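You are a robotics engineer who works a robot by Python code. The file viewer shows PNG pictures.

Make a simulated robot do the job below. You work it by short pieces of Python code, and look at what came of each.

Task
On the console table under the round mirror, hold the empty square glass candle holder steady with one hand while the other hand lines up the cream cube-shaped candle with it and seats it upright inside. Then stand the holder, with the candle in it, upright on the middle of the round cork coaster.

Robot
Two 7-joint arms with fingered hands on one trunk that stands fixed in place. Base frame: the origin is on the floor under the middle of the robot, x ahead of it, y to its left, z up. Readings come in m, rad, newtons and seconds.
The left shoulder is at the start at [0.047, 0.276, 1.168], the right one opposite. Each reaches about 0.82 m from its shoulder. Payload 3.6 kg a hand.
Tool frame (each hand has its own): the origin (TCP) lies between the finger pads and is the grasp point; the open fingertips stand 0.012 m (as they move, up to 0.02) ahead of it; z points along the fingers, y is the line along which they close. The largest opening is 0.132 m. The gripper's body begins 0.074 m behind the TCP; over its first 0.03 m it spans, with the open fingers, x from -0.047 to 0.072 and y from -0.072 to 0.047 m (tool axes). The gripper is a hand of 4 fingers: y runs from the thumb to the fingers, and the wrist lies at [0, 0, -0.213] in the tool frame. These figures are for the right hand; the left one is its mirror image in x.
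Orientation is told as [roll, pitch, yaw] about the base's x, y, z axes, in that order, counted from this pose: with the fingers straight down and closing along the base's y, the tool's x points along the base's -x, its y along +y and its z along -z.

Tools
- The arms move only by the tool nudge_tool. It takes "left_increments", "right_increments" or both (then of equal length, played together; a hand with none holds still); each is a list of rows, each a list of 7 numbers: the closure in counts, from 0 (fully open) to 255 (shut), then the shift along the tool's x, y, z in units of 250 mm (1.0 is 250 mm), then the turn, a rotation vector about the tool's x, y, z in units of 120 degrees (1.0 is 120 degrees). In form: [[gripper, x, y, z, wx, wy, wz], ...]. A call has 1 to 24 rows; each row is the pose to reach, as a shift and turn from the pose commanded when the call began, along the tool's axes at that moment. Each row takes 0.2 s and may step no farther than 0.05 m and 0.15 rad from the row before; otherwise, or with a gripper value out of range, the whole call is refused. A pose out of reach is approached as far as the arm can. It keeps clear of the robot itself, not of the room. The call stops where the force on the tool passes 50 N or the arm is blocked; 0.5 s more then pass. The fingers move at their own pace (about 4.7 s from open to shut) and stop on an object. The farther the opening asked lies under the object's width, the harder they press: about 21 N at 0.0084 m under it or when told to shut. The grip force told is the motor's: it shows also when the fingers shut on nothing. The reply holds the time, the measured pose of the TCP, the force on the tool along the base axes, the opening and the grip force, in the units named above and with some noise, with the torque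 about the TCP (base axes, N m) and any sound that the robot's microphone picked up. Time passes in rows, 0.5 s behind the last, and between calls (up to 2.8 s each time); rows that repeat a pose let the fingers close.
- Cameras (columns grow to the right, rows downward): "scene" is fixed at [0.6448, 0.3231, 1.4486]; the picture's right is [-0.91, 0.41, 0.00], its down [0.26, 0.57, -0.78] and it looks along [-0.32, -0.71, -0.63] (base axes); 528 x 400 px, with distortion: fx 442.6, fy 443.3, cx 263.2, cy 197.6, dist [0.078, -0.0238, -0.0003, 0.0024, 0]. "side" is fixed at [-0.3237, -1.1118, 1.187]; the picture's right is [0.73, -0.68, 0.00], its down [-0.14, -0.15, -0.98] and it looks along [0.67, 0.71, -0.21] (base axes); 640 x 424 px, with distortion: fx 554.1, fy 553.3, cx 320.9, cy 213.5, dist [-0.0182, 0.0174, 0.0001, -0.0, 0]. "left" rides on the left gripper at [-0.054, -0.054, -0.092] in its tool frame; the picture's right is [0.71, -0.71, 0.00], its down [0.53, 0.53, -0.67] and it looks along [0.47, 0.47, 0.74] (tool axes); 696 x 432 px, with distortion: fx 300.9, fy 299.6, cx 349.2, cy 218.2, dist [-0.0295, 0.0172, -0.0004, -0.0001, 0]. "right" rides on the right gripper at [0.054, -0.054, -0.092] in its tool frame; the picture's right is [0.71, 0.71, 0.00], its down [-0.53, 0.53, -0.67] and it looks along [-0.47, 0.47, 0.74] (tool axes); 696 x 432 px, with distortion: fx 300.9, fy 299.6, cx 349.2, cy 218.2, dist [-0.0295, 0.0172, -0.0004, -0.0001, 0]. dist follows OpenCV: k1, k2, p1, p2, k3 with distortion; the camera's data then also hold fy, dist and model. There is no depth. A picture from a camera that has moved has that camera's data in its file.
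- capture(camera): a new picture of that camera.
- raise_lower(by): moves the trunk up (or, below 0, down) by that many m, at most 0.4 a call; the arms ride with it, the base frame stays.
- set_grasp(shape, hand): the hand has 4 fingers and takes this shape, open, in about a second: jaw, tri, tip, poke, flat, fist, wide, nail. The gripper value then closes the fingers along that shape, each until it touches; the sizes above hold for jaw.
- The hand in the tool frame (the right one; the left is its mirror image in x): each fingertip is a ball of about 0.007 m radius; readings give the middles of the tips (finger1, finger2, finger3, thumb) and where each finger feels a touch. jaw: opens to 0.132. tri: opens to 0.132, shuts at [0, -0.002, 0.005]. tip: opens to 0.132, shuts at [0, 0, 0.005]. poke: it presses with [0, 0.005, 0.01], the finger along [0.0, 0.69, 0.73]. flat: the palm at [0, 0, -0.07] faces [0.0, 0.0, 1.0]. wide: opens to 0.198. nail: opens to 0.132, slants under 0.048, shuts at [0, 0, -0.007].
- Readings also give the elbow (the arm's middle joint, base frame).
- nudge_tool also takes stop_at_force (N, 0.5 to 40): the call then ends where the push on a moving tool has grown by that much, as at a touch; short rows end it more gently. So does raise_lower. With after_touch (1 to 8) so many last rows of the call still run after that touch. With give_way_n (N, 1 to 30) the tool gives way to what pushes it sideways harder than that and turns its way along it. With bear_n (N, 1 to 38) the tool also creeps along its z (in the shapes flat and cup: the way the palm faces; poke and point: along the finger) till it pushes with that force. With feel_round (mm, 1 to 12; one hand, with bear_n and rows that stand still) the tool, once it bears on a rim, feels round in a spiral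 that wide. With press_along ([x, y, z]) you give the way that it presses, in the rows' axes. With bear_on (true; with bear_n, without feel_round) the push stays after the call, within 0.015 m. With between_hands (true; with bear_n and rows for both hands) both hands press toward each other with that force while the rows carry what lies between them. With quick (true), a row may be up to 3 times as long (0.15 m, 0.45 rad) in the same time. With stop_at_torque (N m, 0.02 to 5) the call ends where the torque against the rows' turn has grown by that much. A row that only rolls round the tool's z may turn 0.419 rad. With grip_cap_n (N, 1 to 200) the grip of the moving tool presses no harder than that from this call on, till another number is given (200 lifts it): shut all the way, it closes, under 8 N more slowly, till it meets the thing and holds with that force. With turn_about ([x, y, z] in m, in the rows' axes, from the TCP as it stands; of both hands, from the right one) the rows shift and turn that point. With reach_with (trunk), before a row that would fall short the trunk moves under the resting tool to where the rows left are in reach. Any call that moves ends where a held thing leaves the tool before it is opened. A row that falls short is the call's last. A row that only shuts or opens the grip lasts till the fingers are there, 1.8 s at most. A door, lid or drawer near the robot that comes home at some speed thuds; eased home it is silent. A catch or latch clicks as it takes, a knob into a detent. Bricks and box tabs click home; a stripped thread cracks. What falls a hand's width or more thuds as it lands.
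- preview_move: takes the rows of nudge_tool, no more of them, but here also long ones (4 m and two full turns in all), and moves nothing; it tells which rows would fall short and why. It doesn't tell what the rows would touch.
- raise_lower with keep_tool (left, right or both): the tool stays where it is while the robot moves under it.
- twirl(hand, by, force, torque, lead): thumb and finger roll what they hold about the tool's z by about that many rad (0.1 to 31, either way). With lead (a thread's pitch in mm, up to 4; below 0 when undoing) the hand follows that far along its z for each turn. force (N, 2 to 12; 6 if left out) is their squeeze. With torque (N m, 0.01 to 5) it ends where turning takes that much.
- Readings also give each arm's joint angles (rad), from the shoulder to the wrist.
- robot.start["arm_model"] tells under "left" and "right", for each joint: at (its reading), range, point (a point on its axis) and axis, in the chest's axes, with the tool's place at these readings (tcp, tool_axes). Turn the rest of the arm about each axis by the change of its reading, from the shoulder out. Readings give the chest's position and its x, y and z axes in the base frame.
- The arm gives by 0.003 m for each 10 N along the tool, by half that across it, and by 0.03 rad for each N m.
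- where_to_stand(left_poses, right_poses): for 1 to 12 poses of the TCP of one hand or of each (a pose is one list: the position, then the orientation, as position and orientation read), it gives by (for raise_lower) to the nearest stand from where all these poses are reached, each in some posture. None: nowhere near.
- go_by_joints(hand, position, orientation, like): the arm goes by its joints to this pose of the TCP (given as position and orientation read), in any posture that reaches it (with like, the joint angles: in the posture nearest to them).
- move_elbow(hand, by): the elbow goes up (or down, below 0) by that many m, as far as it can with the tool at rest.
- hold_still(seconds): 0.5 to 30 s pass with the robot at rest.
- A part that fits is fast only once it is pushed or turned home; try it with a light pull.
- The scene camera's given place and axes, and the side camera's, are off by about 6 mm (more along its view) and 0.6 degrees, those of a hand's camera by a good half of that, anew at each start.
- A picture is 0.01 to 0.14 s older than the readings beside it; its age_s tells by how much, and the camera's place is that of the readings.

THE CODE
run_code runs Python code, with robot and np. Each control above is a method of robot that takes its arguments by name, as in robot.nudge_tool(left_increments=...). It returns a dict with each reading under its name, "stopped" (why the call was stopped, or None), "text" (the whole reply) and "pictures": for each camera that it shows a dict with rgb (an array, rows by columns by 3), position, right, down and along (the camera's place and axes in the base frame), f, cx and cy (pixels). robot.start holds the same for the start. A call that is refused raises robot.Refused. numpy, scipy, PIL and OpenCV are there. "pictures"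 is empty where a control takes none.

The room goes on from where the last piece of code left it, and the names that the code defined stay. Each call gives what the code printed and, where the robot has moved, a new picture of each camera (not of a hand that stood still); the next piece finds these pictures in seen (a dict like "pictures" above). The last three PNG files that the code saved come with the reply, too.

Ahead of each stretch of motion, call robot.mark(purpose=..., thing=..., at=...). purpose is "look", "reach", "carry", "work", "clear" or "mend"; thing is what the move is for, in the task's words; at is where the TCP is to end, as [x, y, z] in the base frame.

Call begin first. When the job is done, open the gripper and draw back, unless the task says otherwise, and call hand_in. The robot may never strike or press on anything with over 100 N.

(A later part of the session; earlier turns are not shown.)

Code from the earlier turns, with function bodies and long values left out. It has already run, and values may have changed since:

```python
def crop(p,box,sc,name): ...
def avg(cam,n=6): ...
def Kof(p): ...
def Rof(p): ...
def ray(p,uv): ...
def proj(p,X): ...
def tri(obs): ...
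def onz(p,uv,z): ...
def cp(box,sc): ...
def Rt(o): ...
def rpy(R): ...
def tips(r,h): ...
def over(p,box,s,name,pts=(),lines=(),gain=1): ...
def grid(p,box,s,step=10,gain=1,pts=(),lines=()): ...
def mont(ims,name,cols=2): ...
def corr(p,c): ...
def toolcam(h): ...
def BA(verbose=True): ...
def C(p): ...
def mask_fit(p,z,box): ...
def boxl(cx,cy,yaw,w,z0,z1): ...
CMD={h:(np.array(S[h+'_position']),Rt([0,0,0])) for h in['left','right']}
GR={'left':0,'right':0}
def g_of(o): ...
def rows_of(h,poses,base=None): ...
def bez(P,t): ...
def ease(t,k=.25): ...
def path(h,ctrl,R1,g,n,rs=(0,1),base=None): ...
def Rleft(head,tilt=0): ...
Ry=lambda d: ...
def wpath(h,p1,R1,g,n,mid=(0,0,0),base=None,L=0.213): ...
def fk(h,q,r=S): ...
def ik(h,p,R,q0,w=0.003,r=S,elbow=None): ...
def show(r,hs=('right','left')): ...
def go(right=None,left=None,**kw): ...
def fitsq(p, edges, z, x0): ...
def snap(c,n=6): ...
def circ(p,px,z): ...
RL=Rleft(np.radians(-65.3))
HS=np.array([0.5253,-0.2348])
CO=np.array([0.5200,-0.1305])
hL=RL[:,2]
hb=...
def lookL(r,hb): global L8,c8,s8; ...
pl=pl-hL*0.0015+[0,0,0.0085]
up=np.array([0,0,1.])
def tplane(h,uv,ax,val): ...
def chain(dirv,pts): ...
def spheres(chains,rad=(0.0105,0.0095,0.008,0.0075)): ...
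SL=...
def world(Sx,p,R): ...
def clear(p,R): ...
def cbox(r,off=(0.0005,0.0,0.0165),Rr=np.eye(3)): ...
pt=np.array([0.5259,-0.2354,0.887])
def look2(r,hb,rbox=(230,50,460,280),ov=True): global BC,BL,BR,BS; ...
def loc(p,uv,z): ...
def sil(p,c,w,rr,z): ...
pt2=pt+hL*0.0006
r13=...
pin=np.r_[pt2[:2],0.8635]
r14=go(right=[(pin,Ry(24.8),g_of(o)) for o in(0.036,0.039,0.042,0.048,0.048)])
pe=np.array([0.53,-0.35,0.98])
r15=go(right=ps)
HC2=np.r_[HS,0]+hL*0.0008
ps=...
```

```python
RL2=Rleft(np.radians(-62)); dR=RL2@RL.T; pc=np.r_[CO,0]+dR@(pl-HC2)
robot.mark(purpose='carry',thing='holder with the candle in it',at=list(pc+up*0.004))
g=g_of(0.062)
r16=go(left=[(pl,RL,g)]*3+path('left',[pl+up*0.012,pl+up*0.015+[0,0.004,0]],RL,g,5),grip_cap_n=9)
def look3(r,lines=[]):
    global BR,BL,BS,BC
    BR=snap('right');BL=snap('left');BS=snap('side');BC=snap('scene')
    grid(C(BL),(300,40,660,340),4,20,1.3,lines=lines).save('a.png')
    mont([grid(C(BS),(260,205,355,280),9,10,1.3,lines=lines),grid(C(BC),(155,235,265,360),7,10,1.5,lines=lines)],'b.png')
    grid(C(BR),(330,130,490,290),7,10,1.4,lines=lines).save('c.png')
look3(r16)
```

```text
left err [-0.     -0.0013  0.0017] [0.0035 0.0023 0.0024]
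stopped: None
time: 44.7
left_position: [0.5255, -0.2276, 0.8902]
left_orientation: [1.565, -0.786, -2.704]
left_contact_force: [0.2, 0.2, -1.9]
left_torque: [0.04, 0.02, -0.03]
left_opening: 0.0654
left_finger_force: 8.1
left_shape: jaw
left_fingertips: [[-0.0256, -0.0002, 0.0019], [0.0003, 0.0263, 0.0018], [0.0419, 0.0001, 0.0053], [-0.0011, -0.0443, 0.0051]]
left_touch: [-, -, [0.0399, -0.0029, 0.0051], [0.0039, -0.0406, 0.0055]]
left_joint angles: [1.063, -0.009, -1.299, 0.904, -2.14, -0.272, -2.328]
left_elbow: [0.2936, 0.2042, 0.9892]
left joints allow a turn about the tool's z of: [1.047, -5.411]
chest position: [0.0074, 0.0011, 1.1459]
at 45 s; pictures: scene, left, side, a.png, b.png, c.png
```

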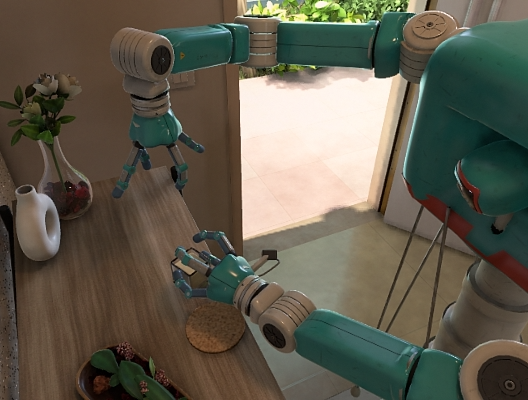

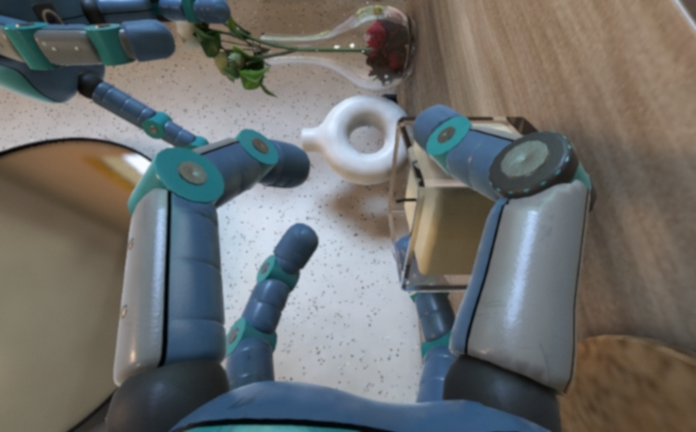

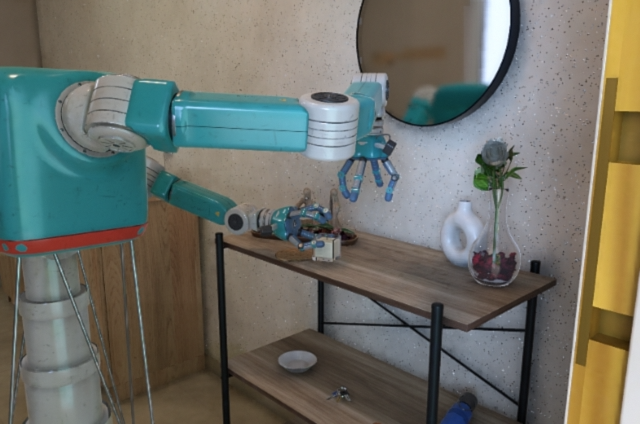

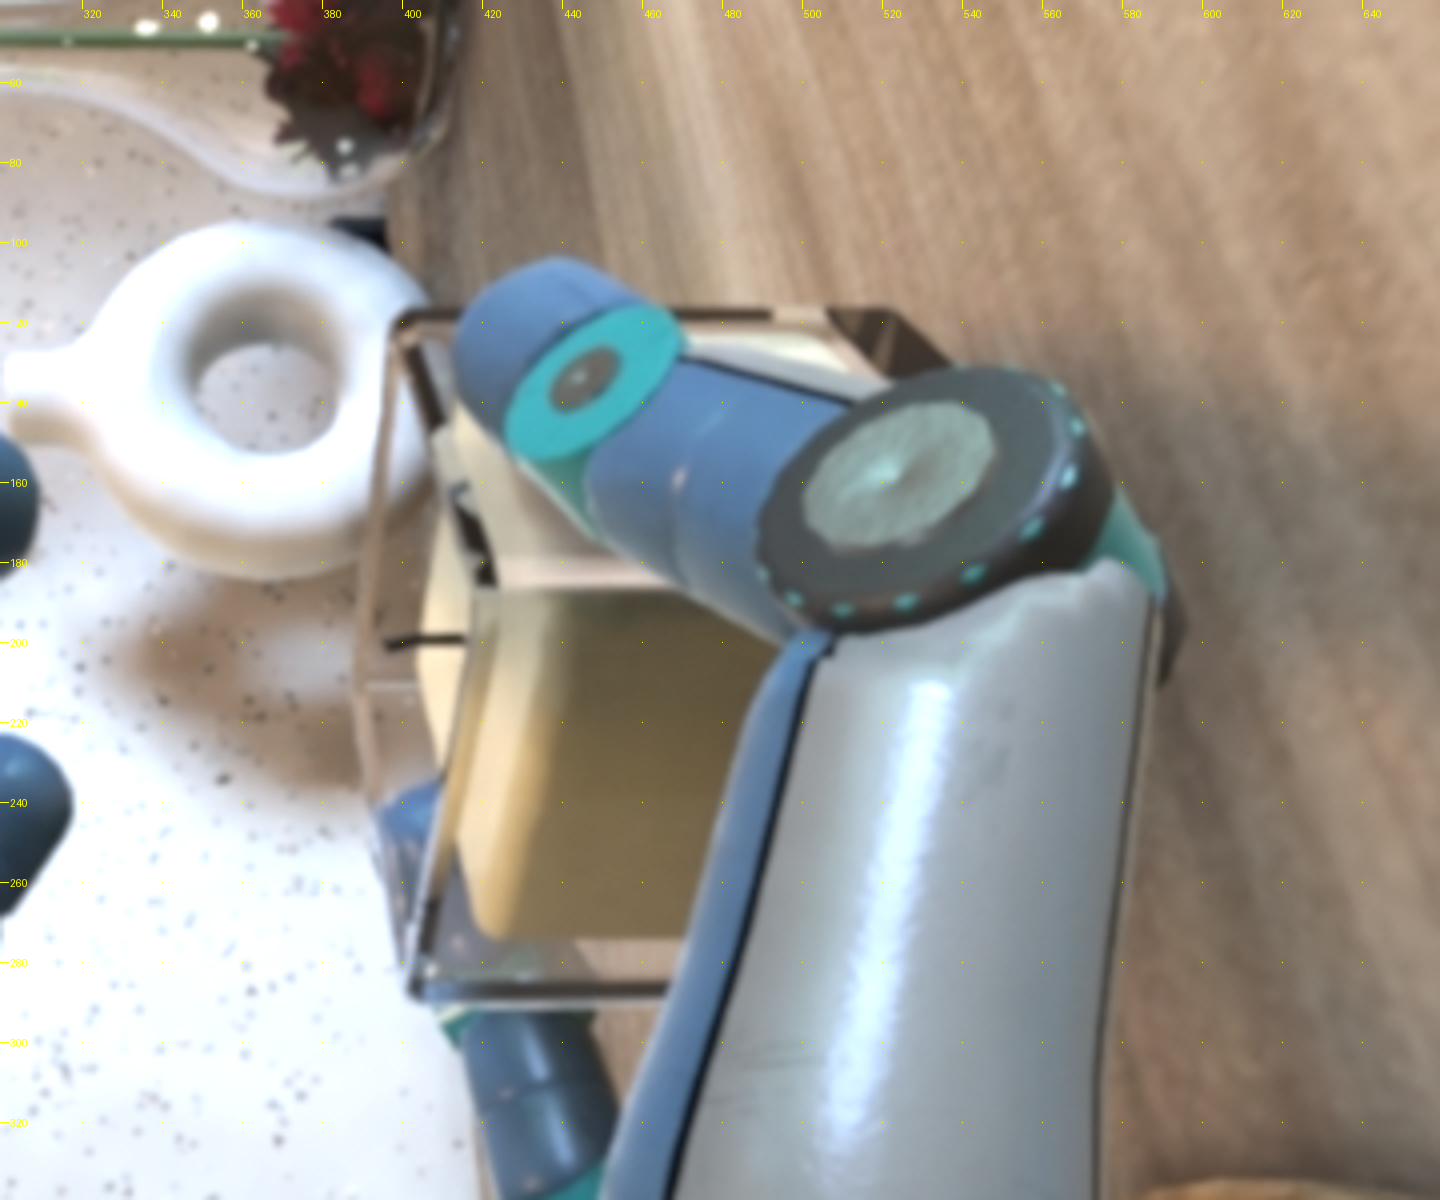

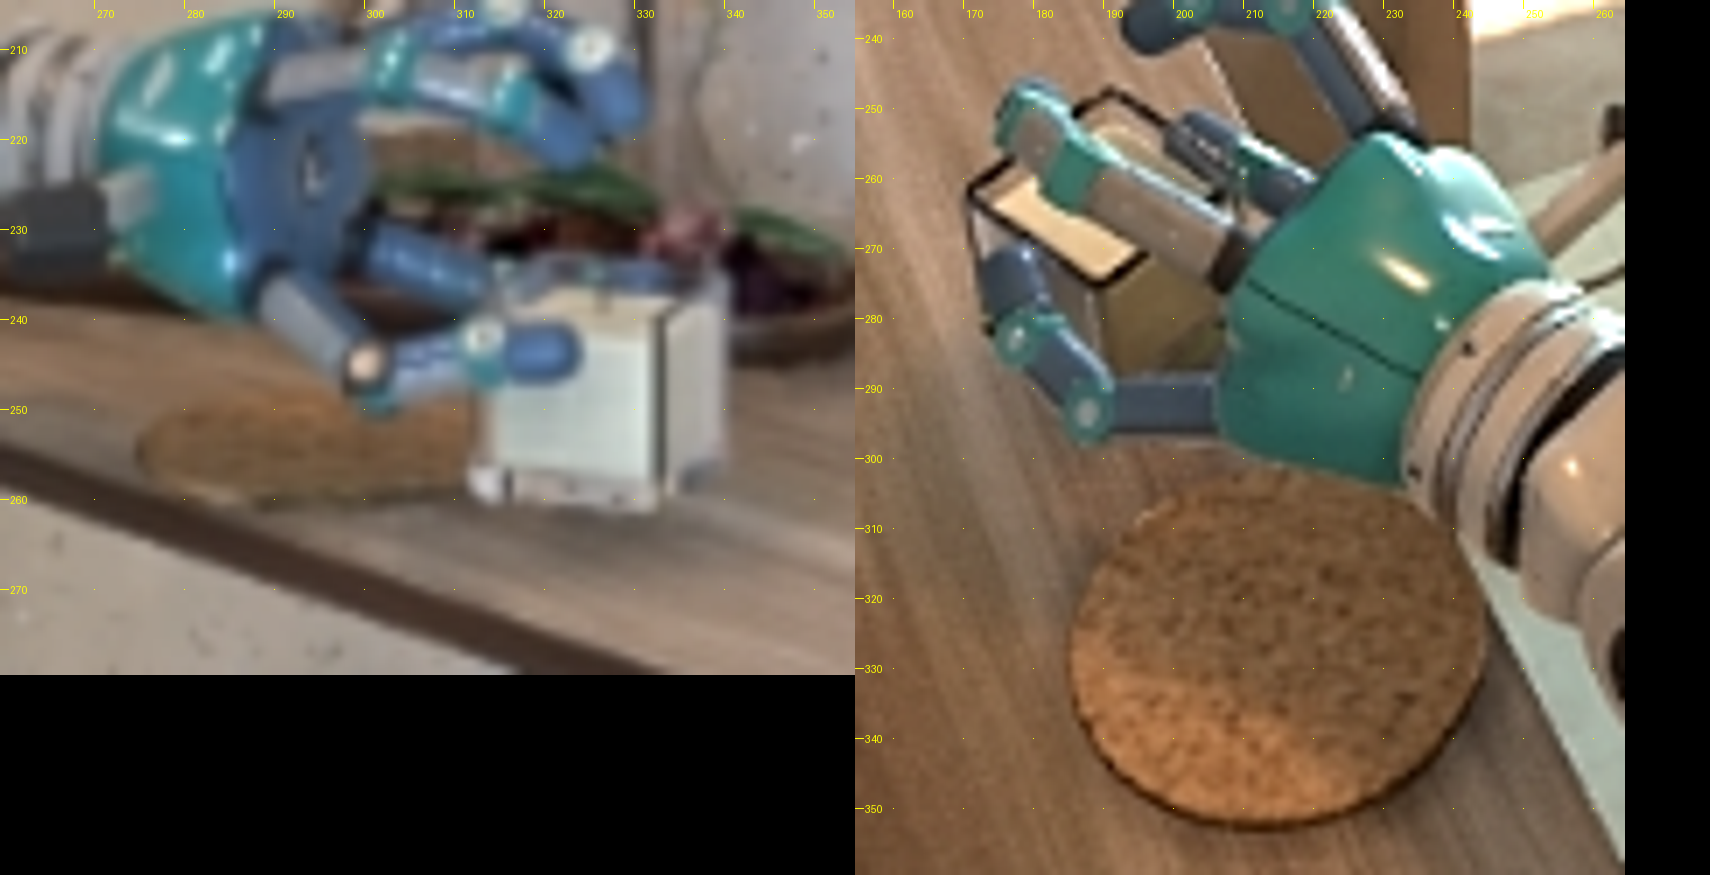

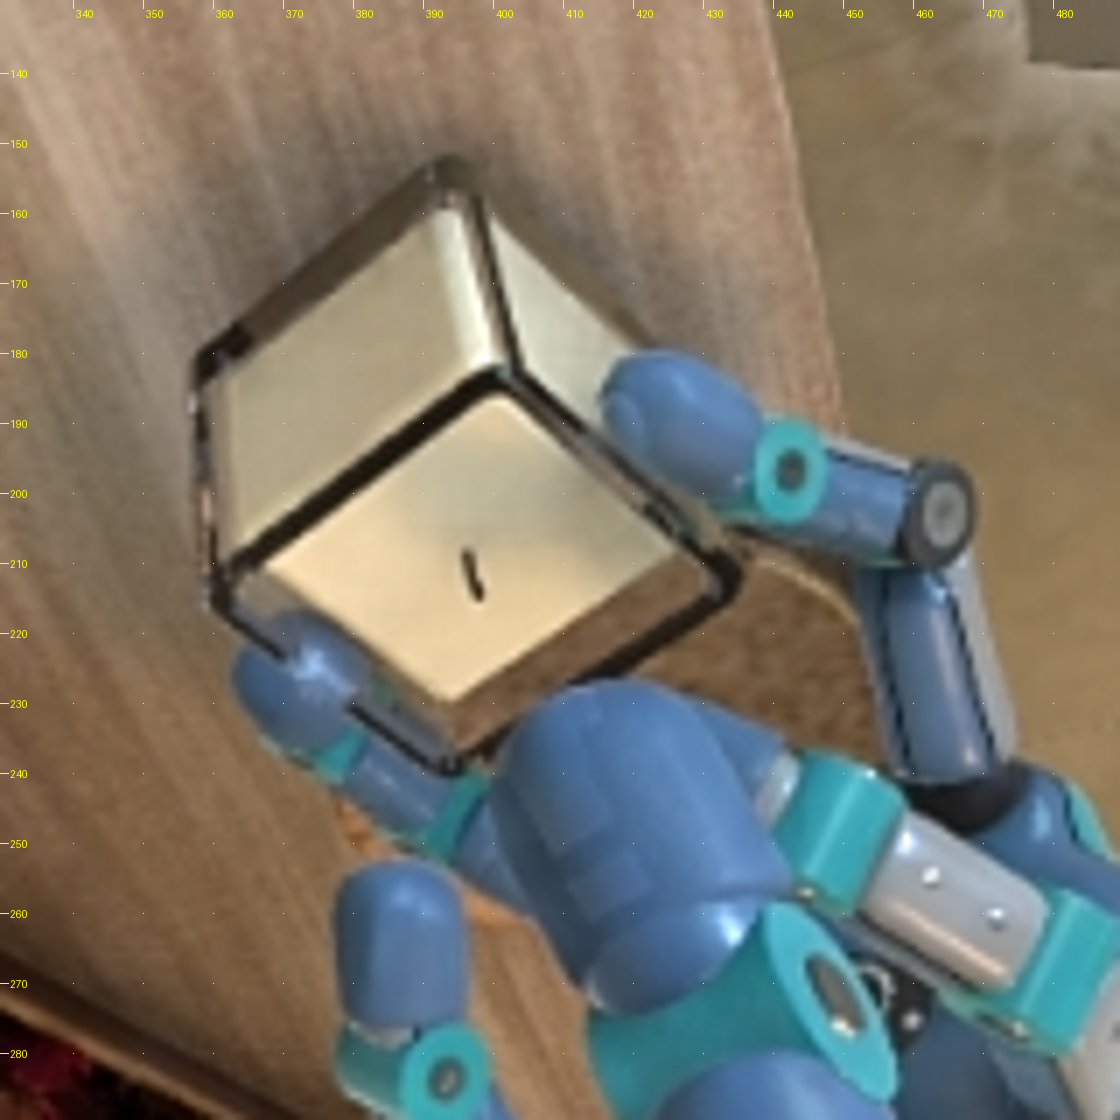

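```python
ps=path('left',[pl+up*0.018+[0,0.03,0],pc+up*0.019,pc+up*0.0075],RL2,GR['left'],12)
t=robot.preview_move(left_increments=rows_of('left',ps))['text']; print(t.split('\n')[0])
if t.startswith('every'):
    r17=go(left=ps)
    ring=[[np.r_[CO+0.05*np.array([np.cos(t),np.sin(t)]),0.804] for t in np.linspace(0,2*np.pi,60)]]
    look3(r17,ring+boxl(*CO,np.radians(28),0.0522,0.808,0.858))
```

```text
every row is in reach
left err [-0.0014 -0.0004  0.0019] [-0.0003  0.0017  0.0003]
stopped: None
time: 47.6
left_position: [0.5182, -0.1257, 0.8829]
left_orientation: [1.57, -0.787, -2.652]
left_contact_force: [-0.6, 0.4, -1.6]
left_torque: [0.0, 0.03, 0.0]
left_opening: 0.0654
left_finger_force: 8.2
left_shape: jaw
left_fingertips: [[-0.027, 0.0002, 0.0033], [-0.0001, 0.0263, 0.0032], [0.0424, 0.0001, 0.005], [-0.0011, -0.0443, 0.0051]]
left_touch: [-, -, [0.0404, -0.0029, 0.0053], [0.0032, -0.0418, 0.0052]]
left_joint angles: [0.82, 0.267, -1.122, 1.314, -2.15, -0.129, -2.52]
left_elbow: [0.2715, 0.3043, 0.9411]
left joints allow a turn about the tool's z of: [1.047, -5.76]
chest position: [0.0075, 0.0011, 1.1459]
at 48 s; pictures: scene, left, side, a.png, b.png, c.png
```

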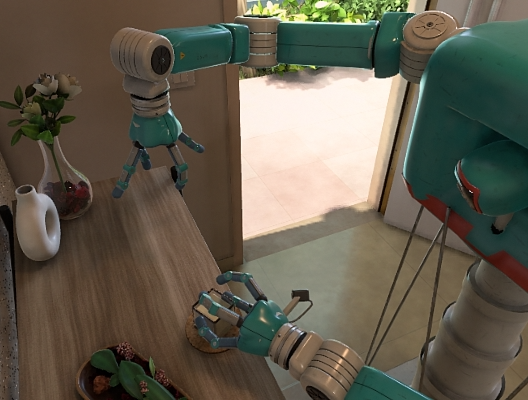

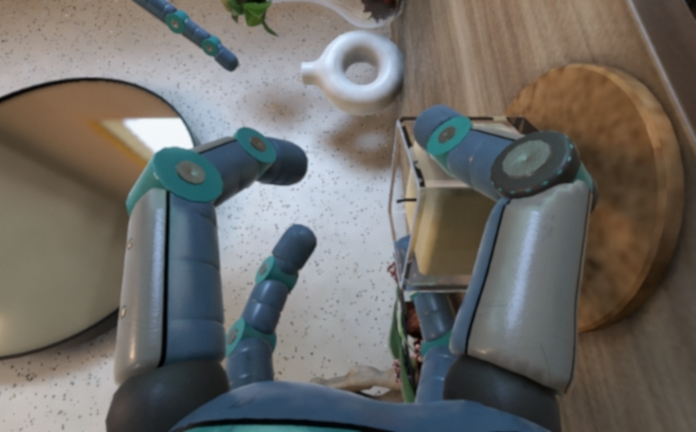

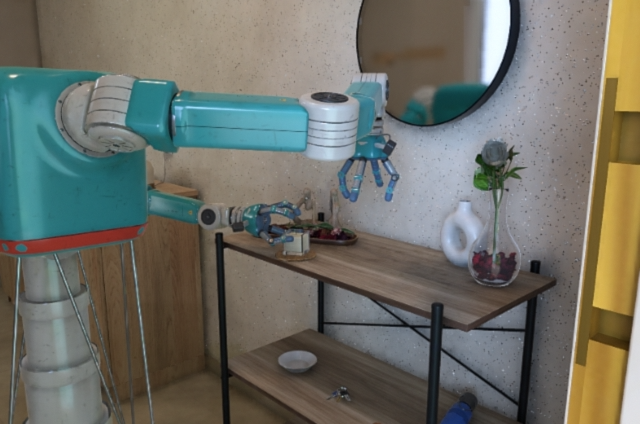

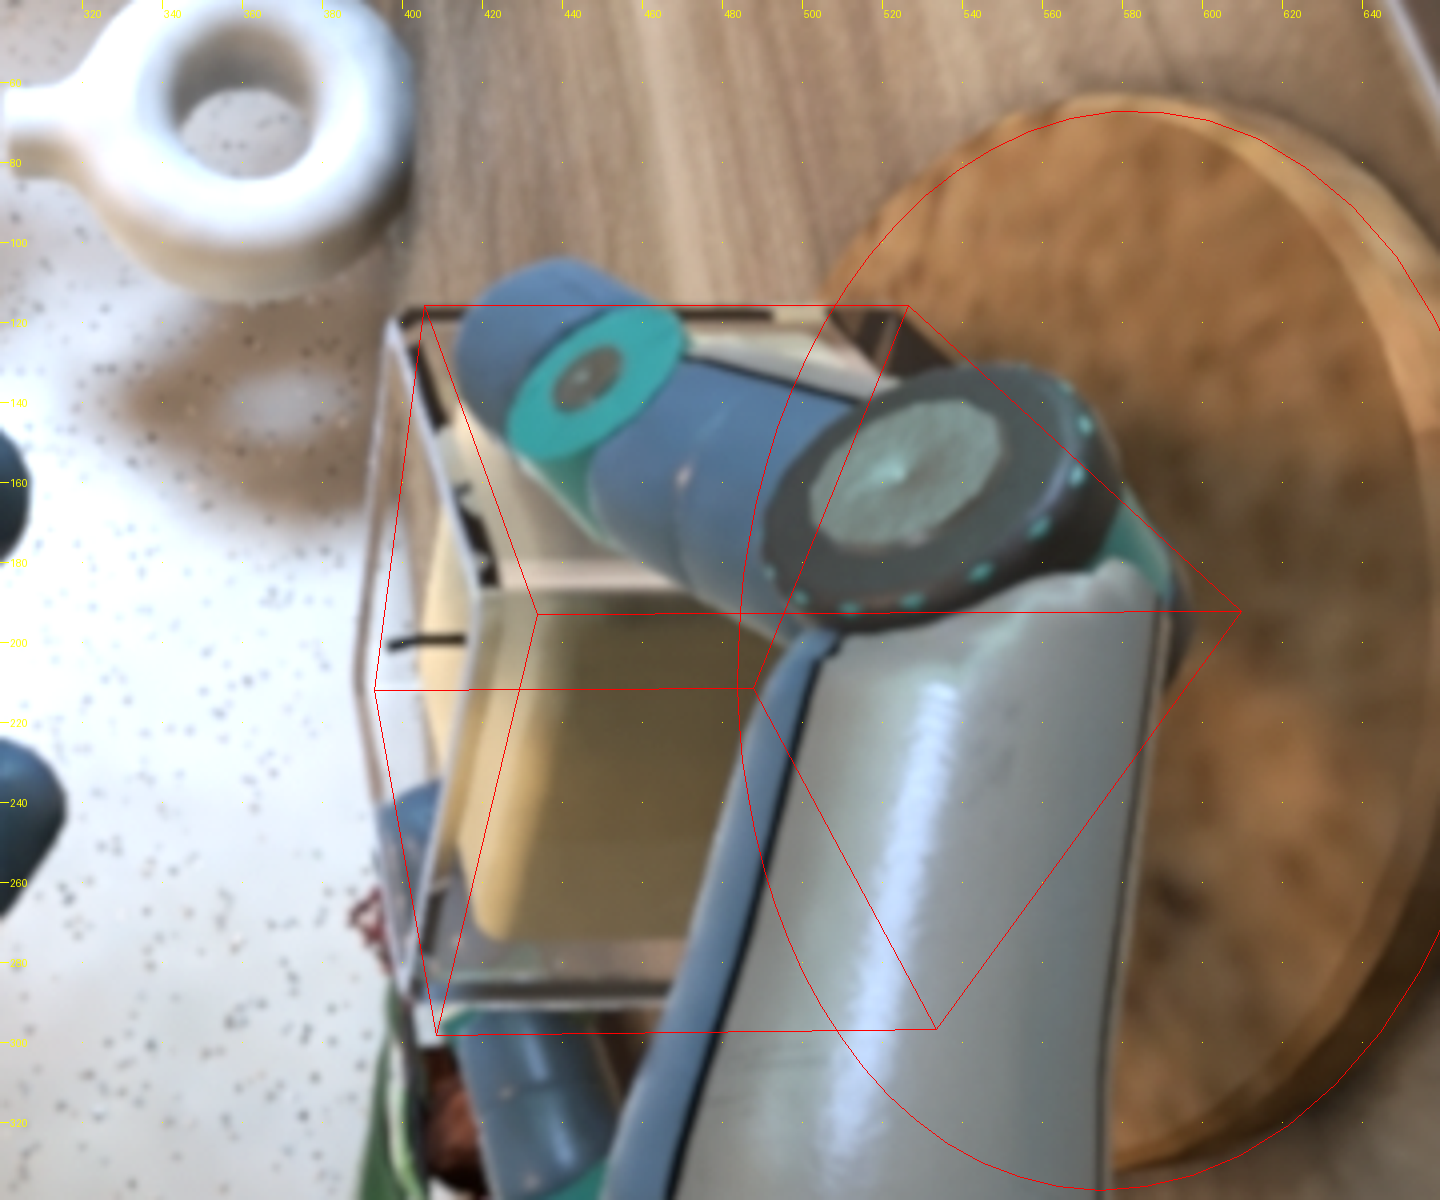

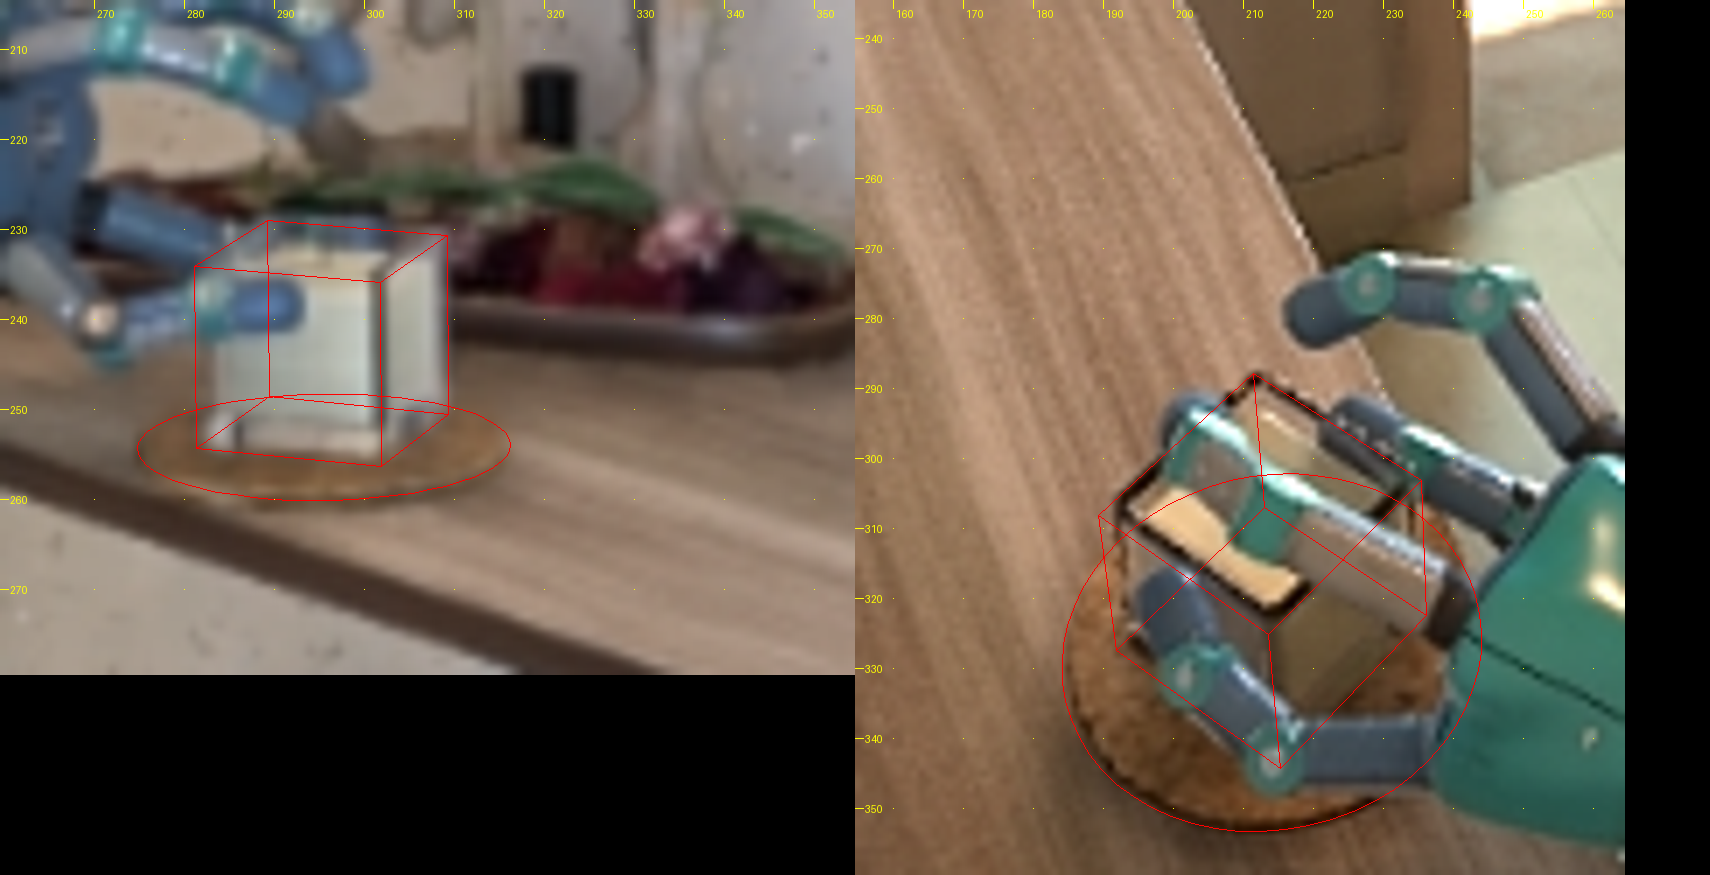

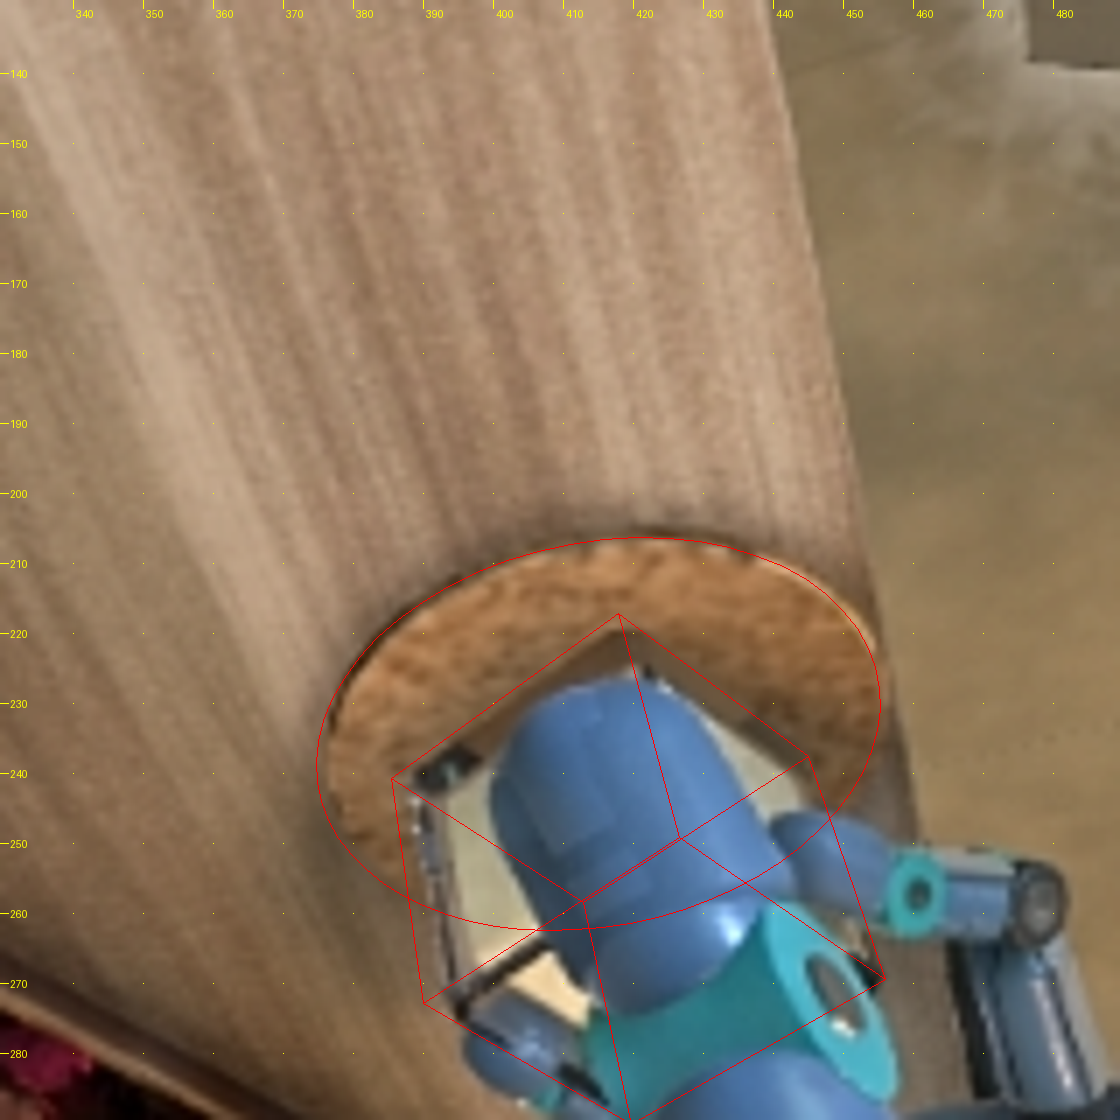

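```python
r18=go(left=[(pc+up*z,RL2,GR['left']) for z in(0.0062,0.005,0.004,0.003,0.002,0.001,0.0)],stop_at_force=2.5)
look3(r18)
```

```text
left err [-0.001  -0.      0.0075] [-0.0003  0.0017  0.0013]
stopped: stopped in row 5 (left hand): the force on the tool changed by as much as was asked; the commanded pose now lies on the row's line, as far along as the tool got
time: 49.1
left_position: [0.5186, -0.1253, 0.881]
left_orientation: [1.57, -0.787, -2.651]
left_contact_force: [-1.0, -0.2, -0.6]
left_torque: [0.0, -0.02, 0.03]
left_opening: 0.0651
left_finger_force: 8.4
left_shape: jaw
left_fingertips: [[-0.027, 0.0002, 0.0033], [0.0001, 0.0262, 0.003], [0.0427, 0.0001, 0.0047], [0.0, -0.0433, 0.0062]]
left_touch: [-, -, [0.0401, -0.0029, 0.0048], [0.0027, -0.041, 0.005]]
left_joint angles: [0.824, 0.267, -1.134, 1.306, -2.15, -0.14, -2.513]
left_elbow: [0.2718, 0.3037, 0.9407]
left joints allow a turn about the tool's z of: [1.047, -5.76]
chest position: [0.0073, 0.0011, 1.1459]
stopped in row 5 (left hand): the force on the tool changed by as much as was asked; the commanded pose now lies on the row's line, as far along as the tool got
at 49 s; pictures: scene, side, a.png, b.png, c.png
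```

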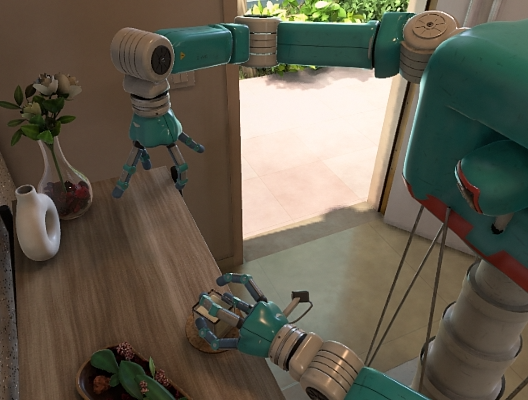

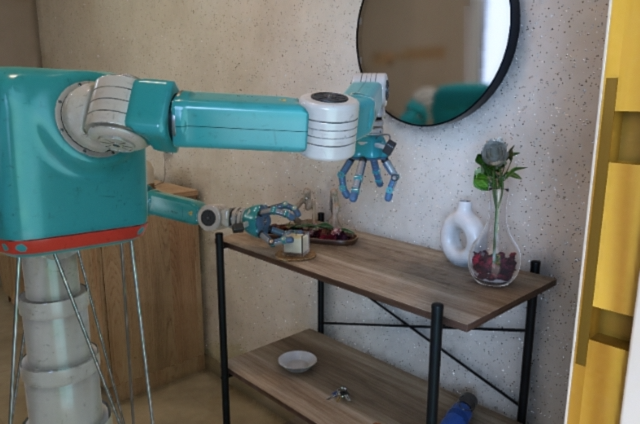

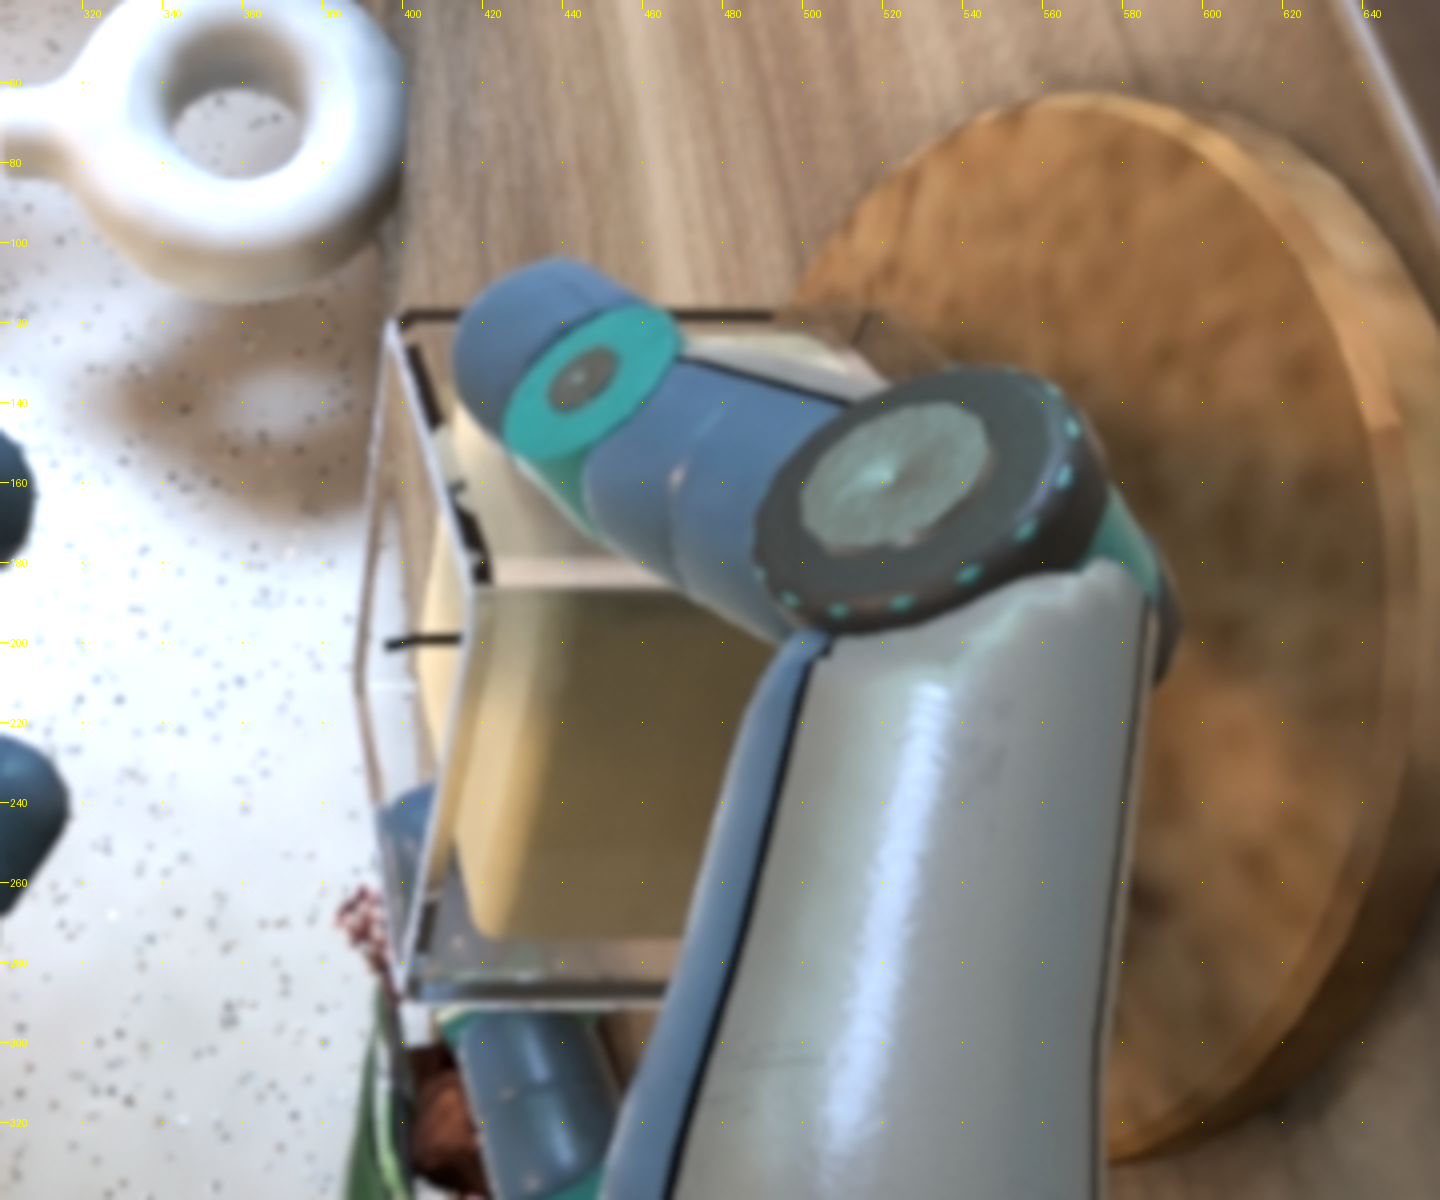

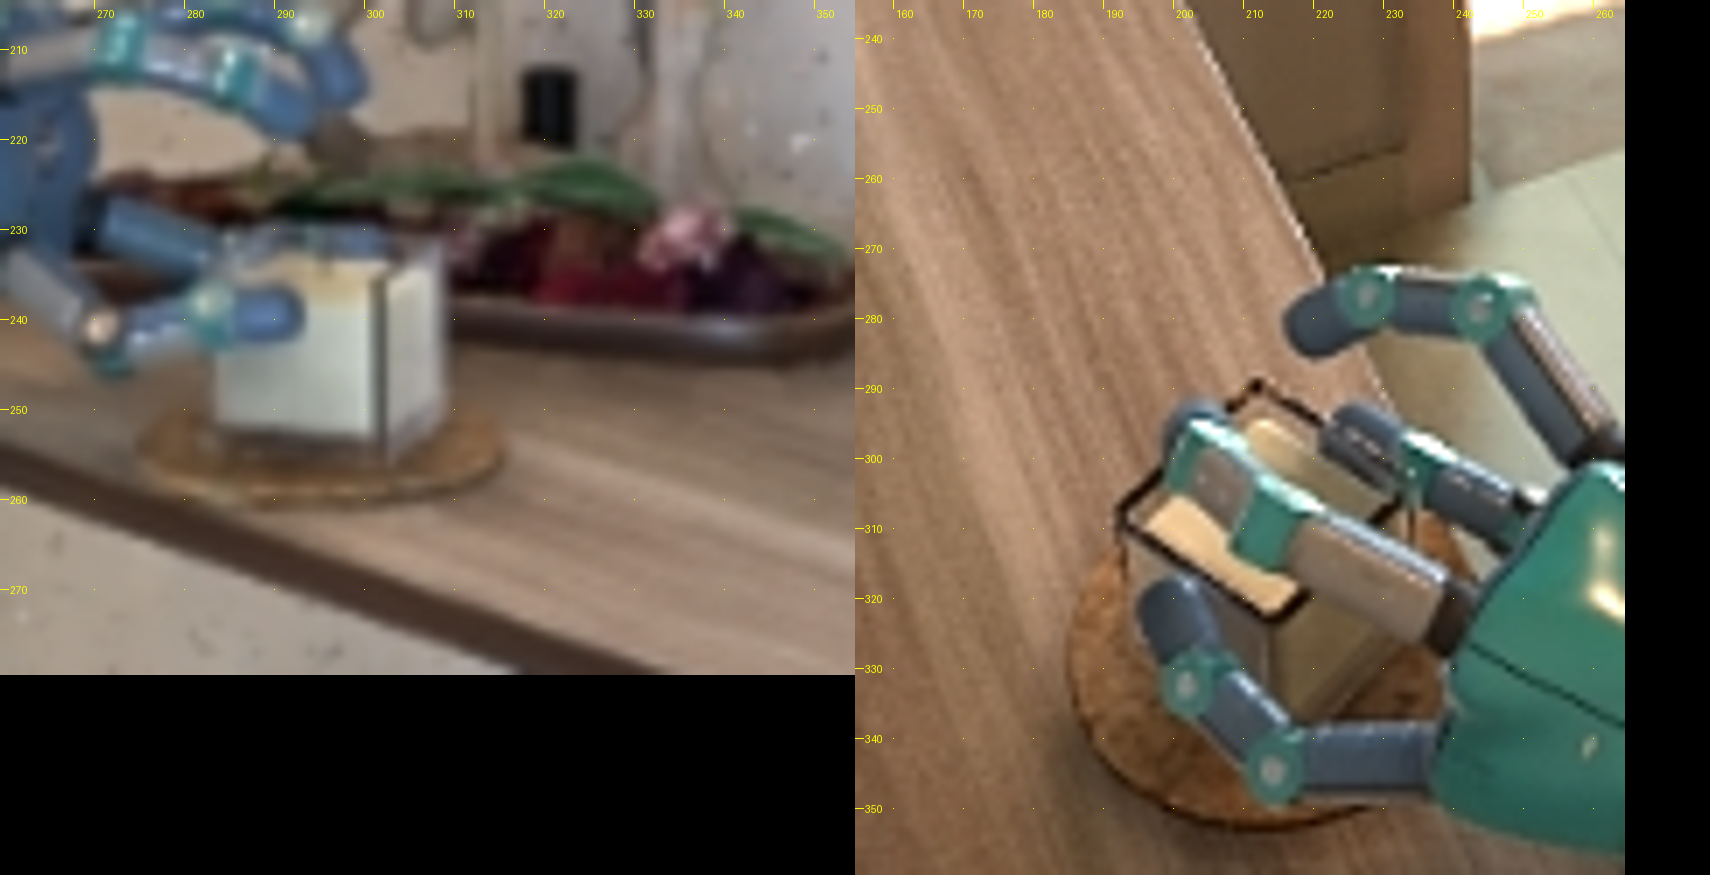

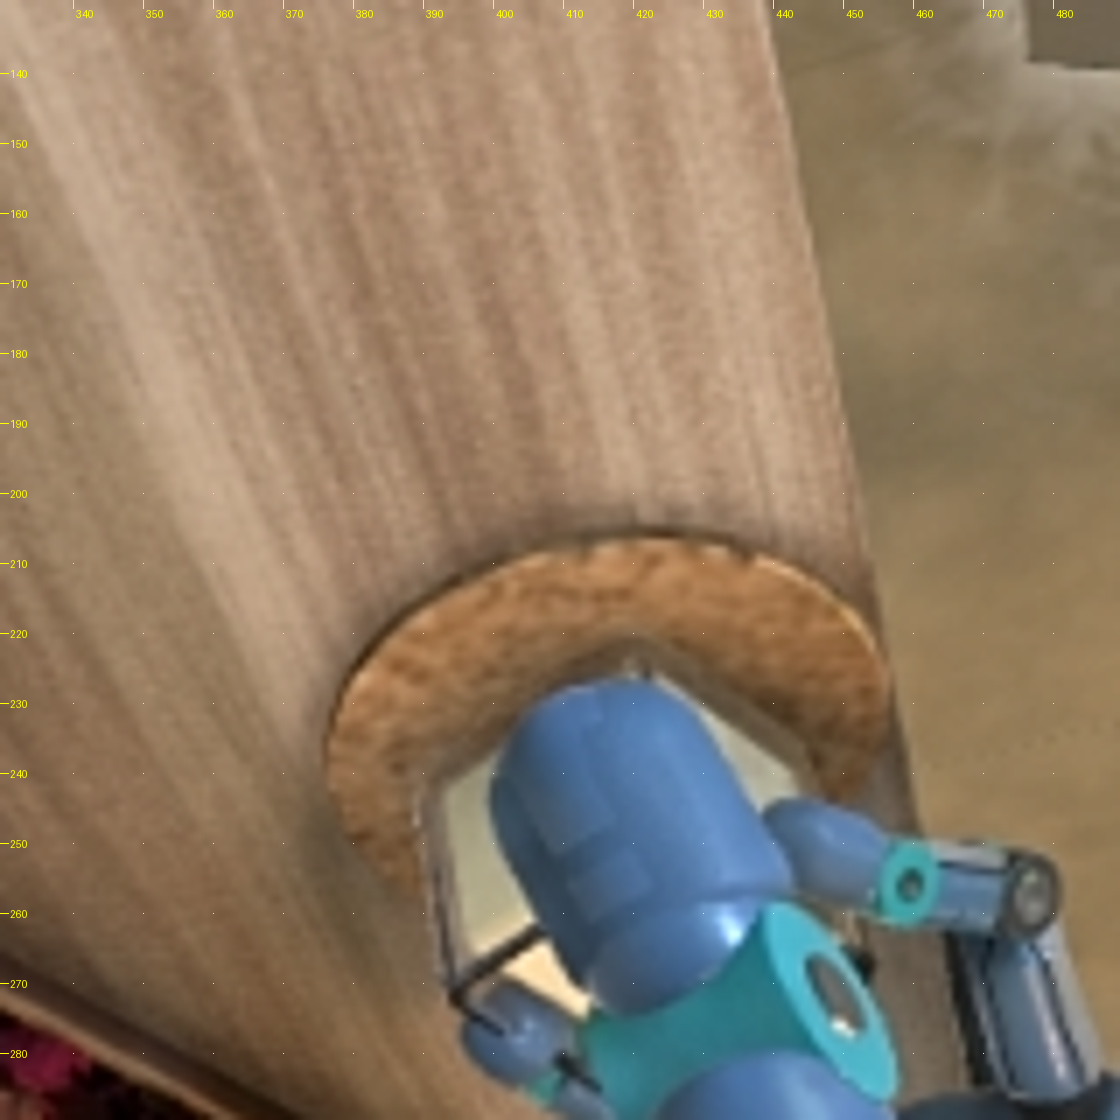

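```python
p5=pc+up*0.0052; CMD['left']=(p5,RL2); pe=p5+up*0.12-RL2[:,2]*0.05+[-0.03,0,0]
robot.mark(purpose='clear',thing='holder with the candle in it',at=list(pe))
r19=go(left=[(p5,RL2,g_of(0.102))])
if r19['left_opening']>0.092 and not any(r19.get('left_touch') or []):
    ps=path('left',[p5+up*0.08,pe],RL2,0,9)
    t=robot.preview_move(left_increments=rows_of('left',ps))['text']; print(t.split('\n')[0])
    if t.startswith('every'): r20=go(left=ps)
look3(None,ring+boxl(*CO,np.radians(28),0.0522,0.805,0.855))
```

```text
left err [-0.0009  0.0001  0.0026] [-0.0003  0.0017  0.0013]
stopped: None
time: 50.6
left_position: [0.5187, -0.1252, 0.8813]
left_orientation: [1.57, -0.787, -2.651]
left_contact_force: [0.0, 0.6, 0.0]
left_mean force: [0.06, -0.1, -0.14]
left_torque: [0.0, 0.0, 0.02]
left_opening: 0.1013
left_finger_force: 0.1
left_shape: jaw
left_fingertips: [[-0.0575, -0.0006, 0.0058], [-0.0003, 0.0565, 0.005], [0.0577, 0.0002, 0.0053], [0.0003, -0.0566, 0.0047]]
left_joint angles: [0.824, 0.267, -1.133, 1.306, -2.15, -0.14, -2.513]
left_elbow: [0.2718, 0.3037, 0.9407]
left joints allow a turn about the tool's z of: [1.047, -5.76]
chest position: [0.0072, 0.0012, 1.1459]
every row is in reach
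left err [-0.0007 -0.0012  0.0014] [0.0026 0.0009 0.0022]
stopped: None
time: 52.7
left_position: [0.4654, -0.0823, 1.0001]
left_orientation: [1.567, -0.785, -2.648]
left_contact_force: [-0.1, 0.6, -0.3]
left_torque: [-0.02, -0.03, 0.03]
left_opening: 0.1314
left_finger_force: 0.1
left_shape: jaw
left_fingertips: [[-0.073, 0.0002, 0.0056], [-0.0004, 0.0726, 0.0044], [0.0726, 0.0008, 0.0057], [-0.0006, -0.0725, 0.0052]]
left_joint angles: [0.543, 0.25, -0.679, 1.888, -2.41, 0.485, -2.485]
left_elbow: [0.2085, 0.3228, 0.8907]
left joints allow a turn about the tool's z of: [1.222, -1.222]
chest position: [0.0072, 0.0012, 1.1459]
at 53 s; pictures: scene, left, side, a.png, b.png, c.png
```

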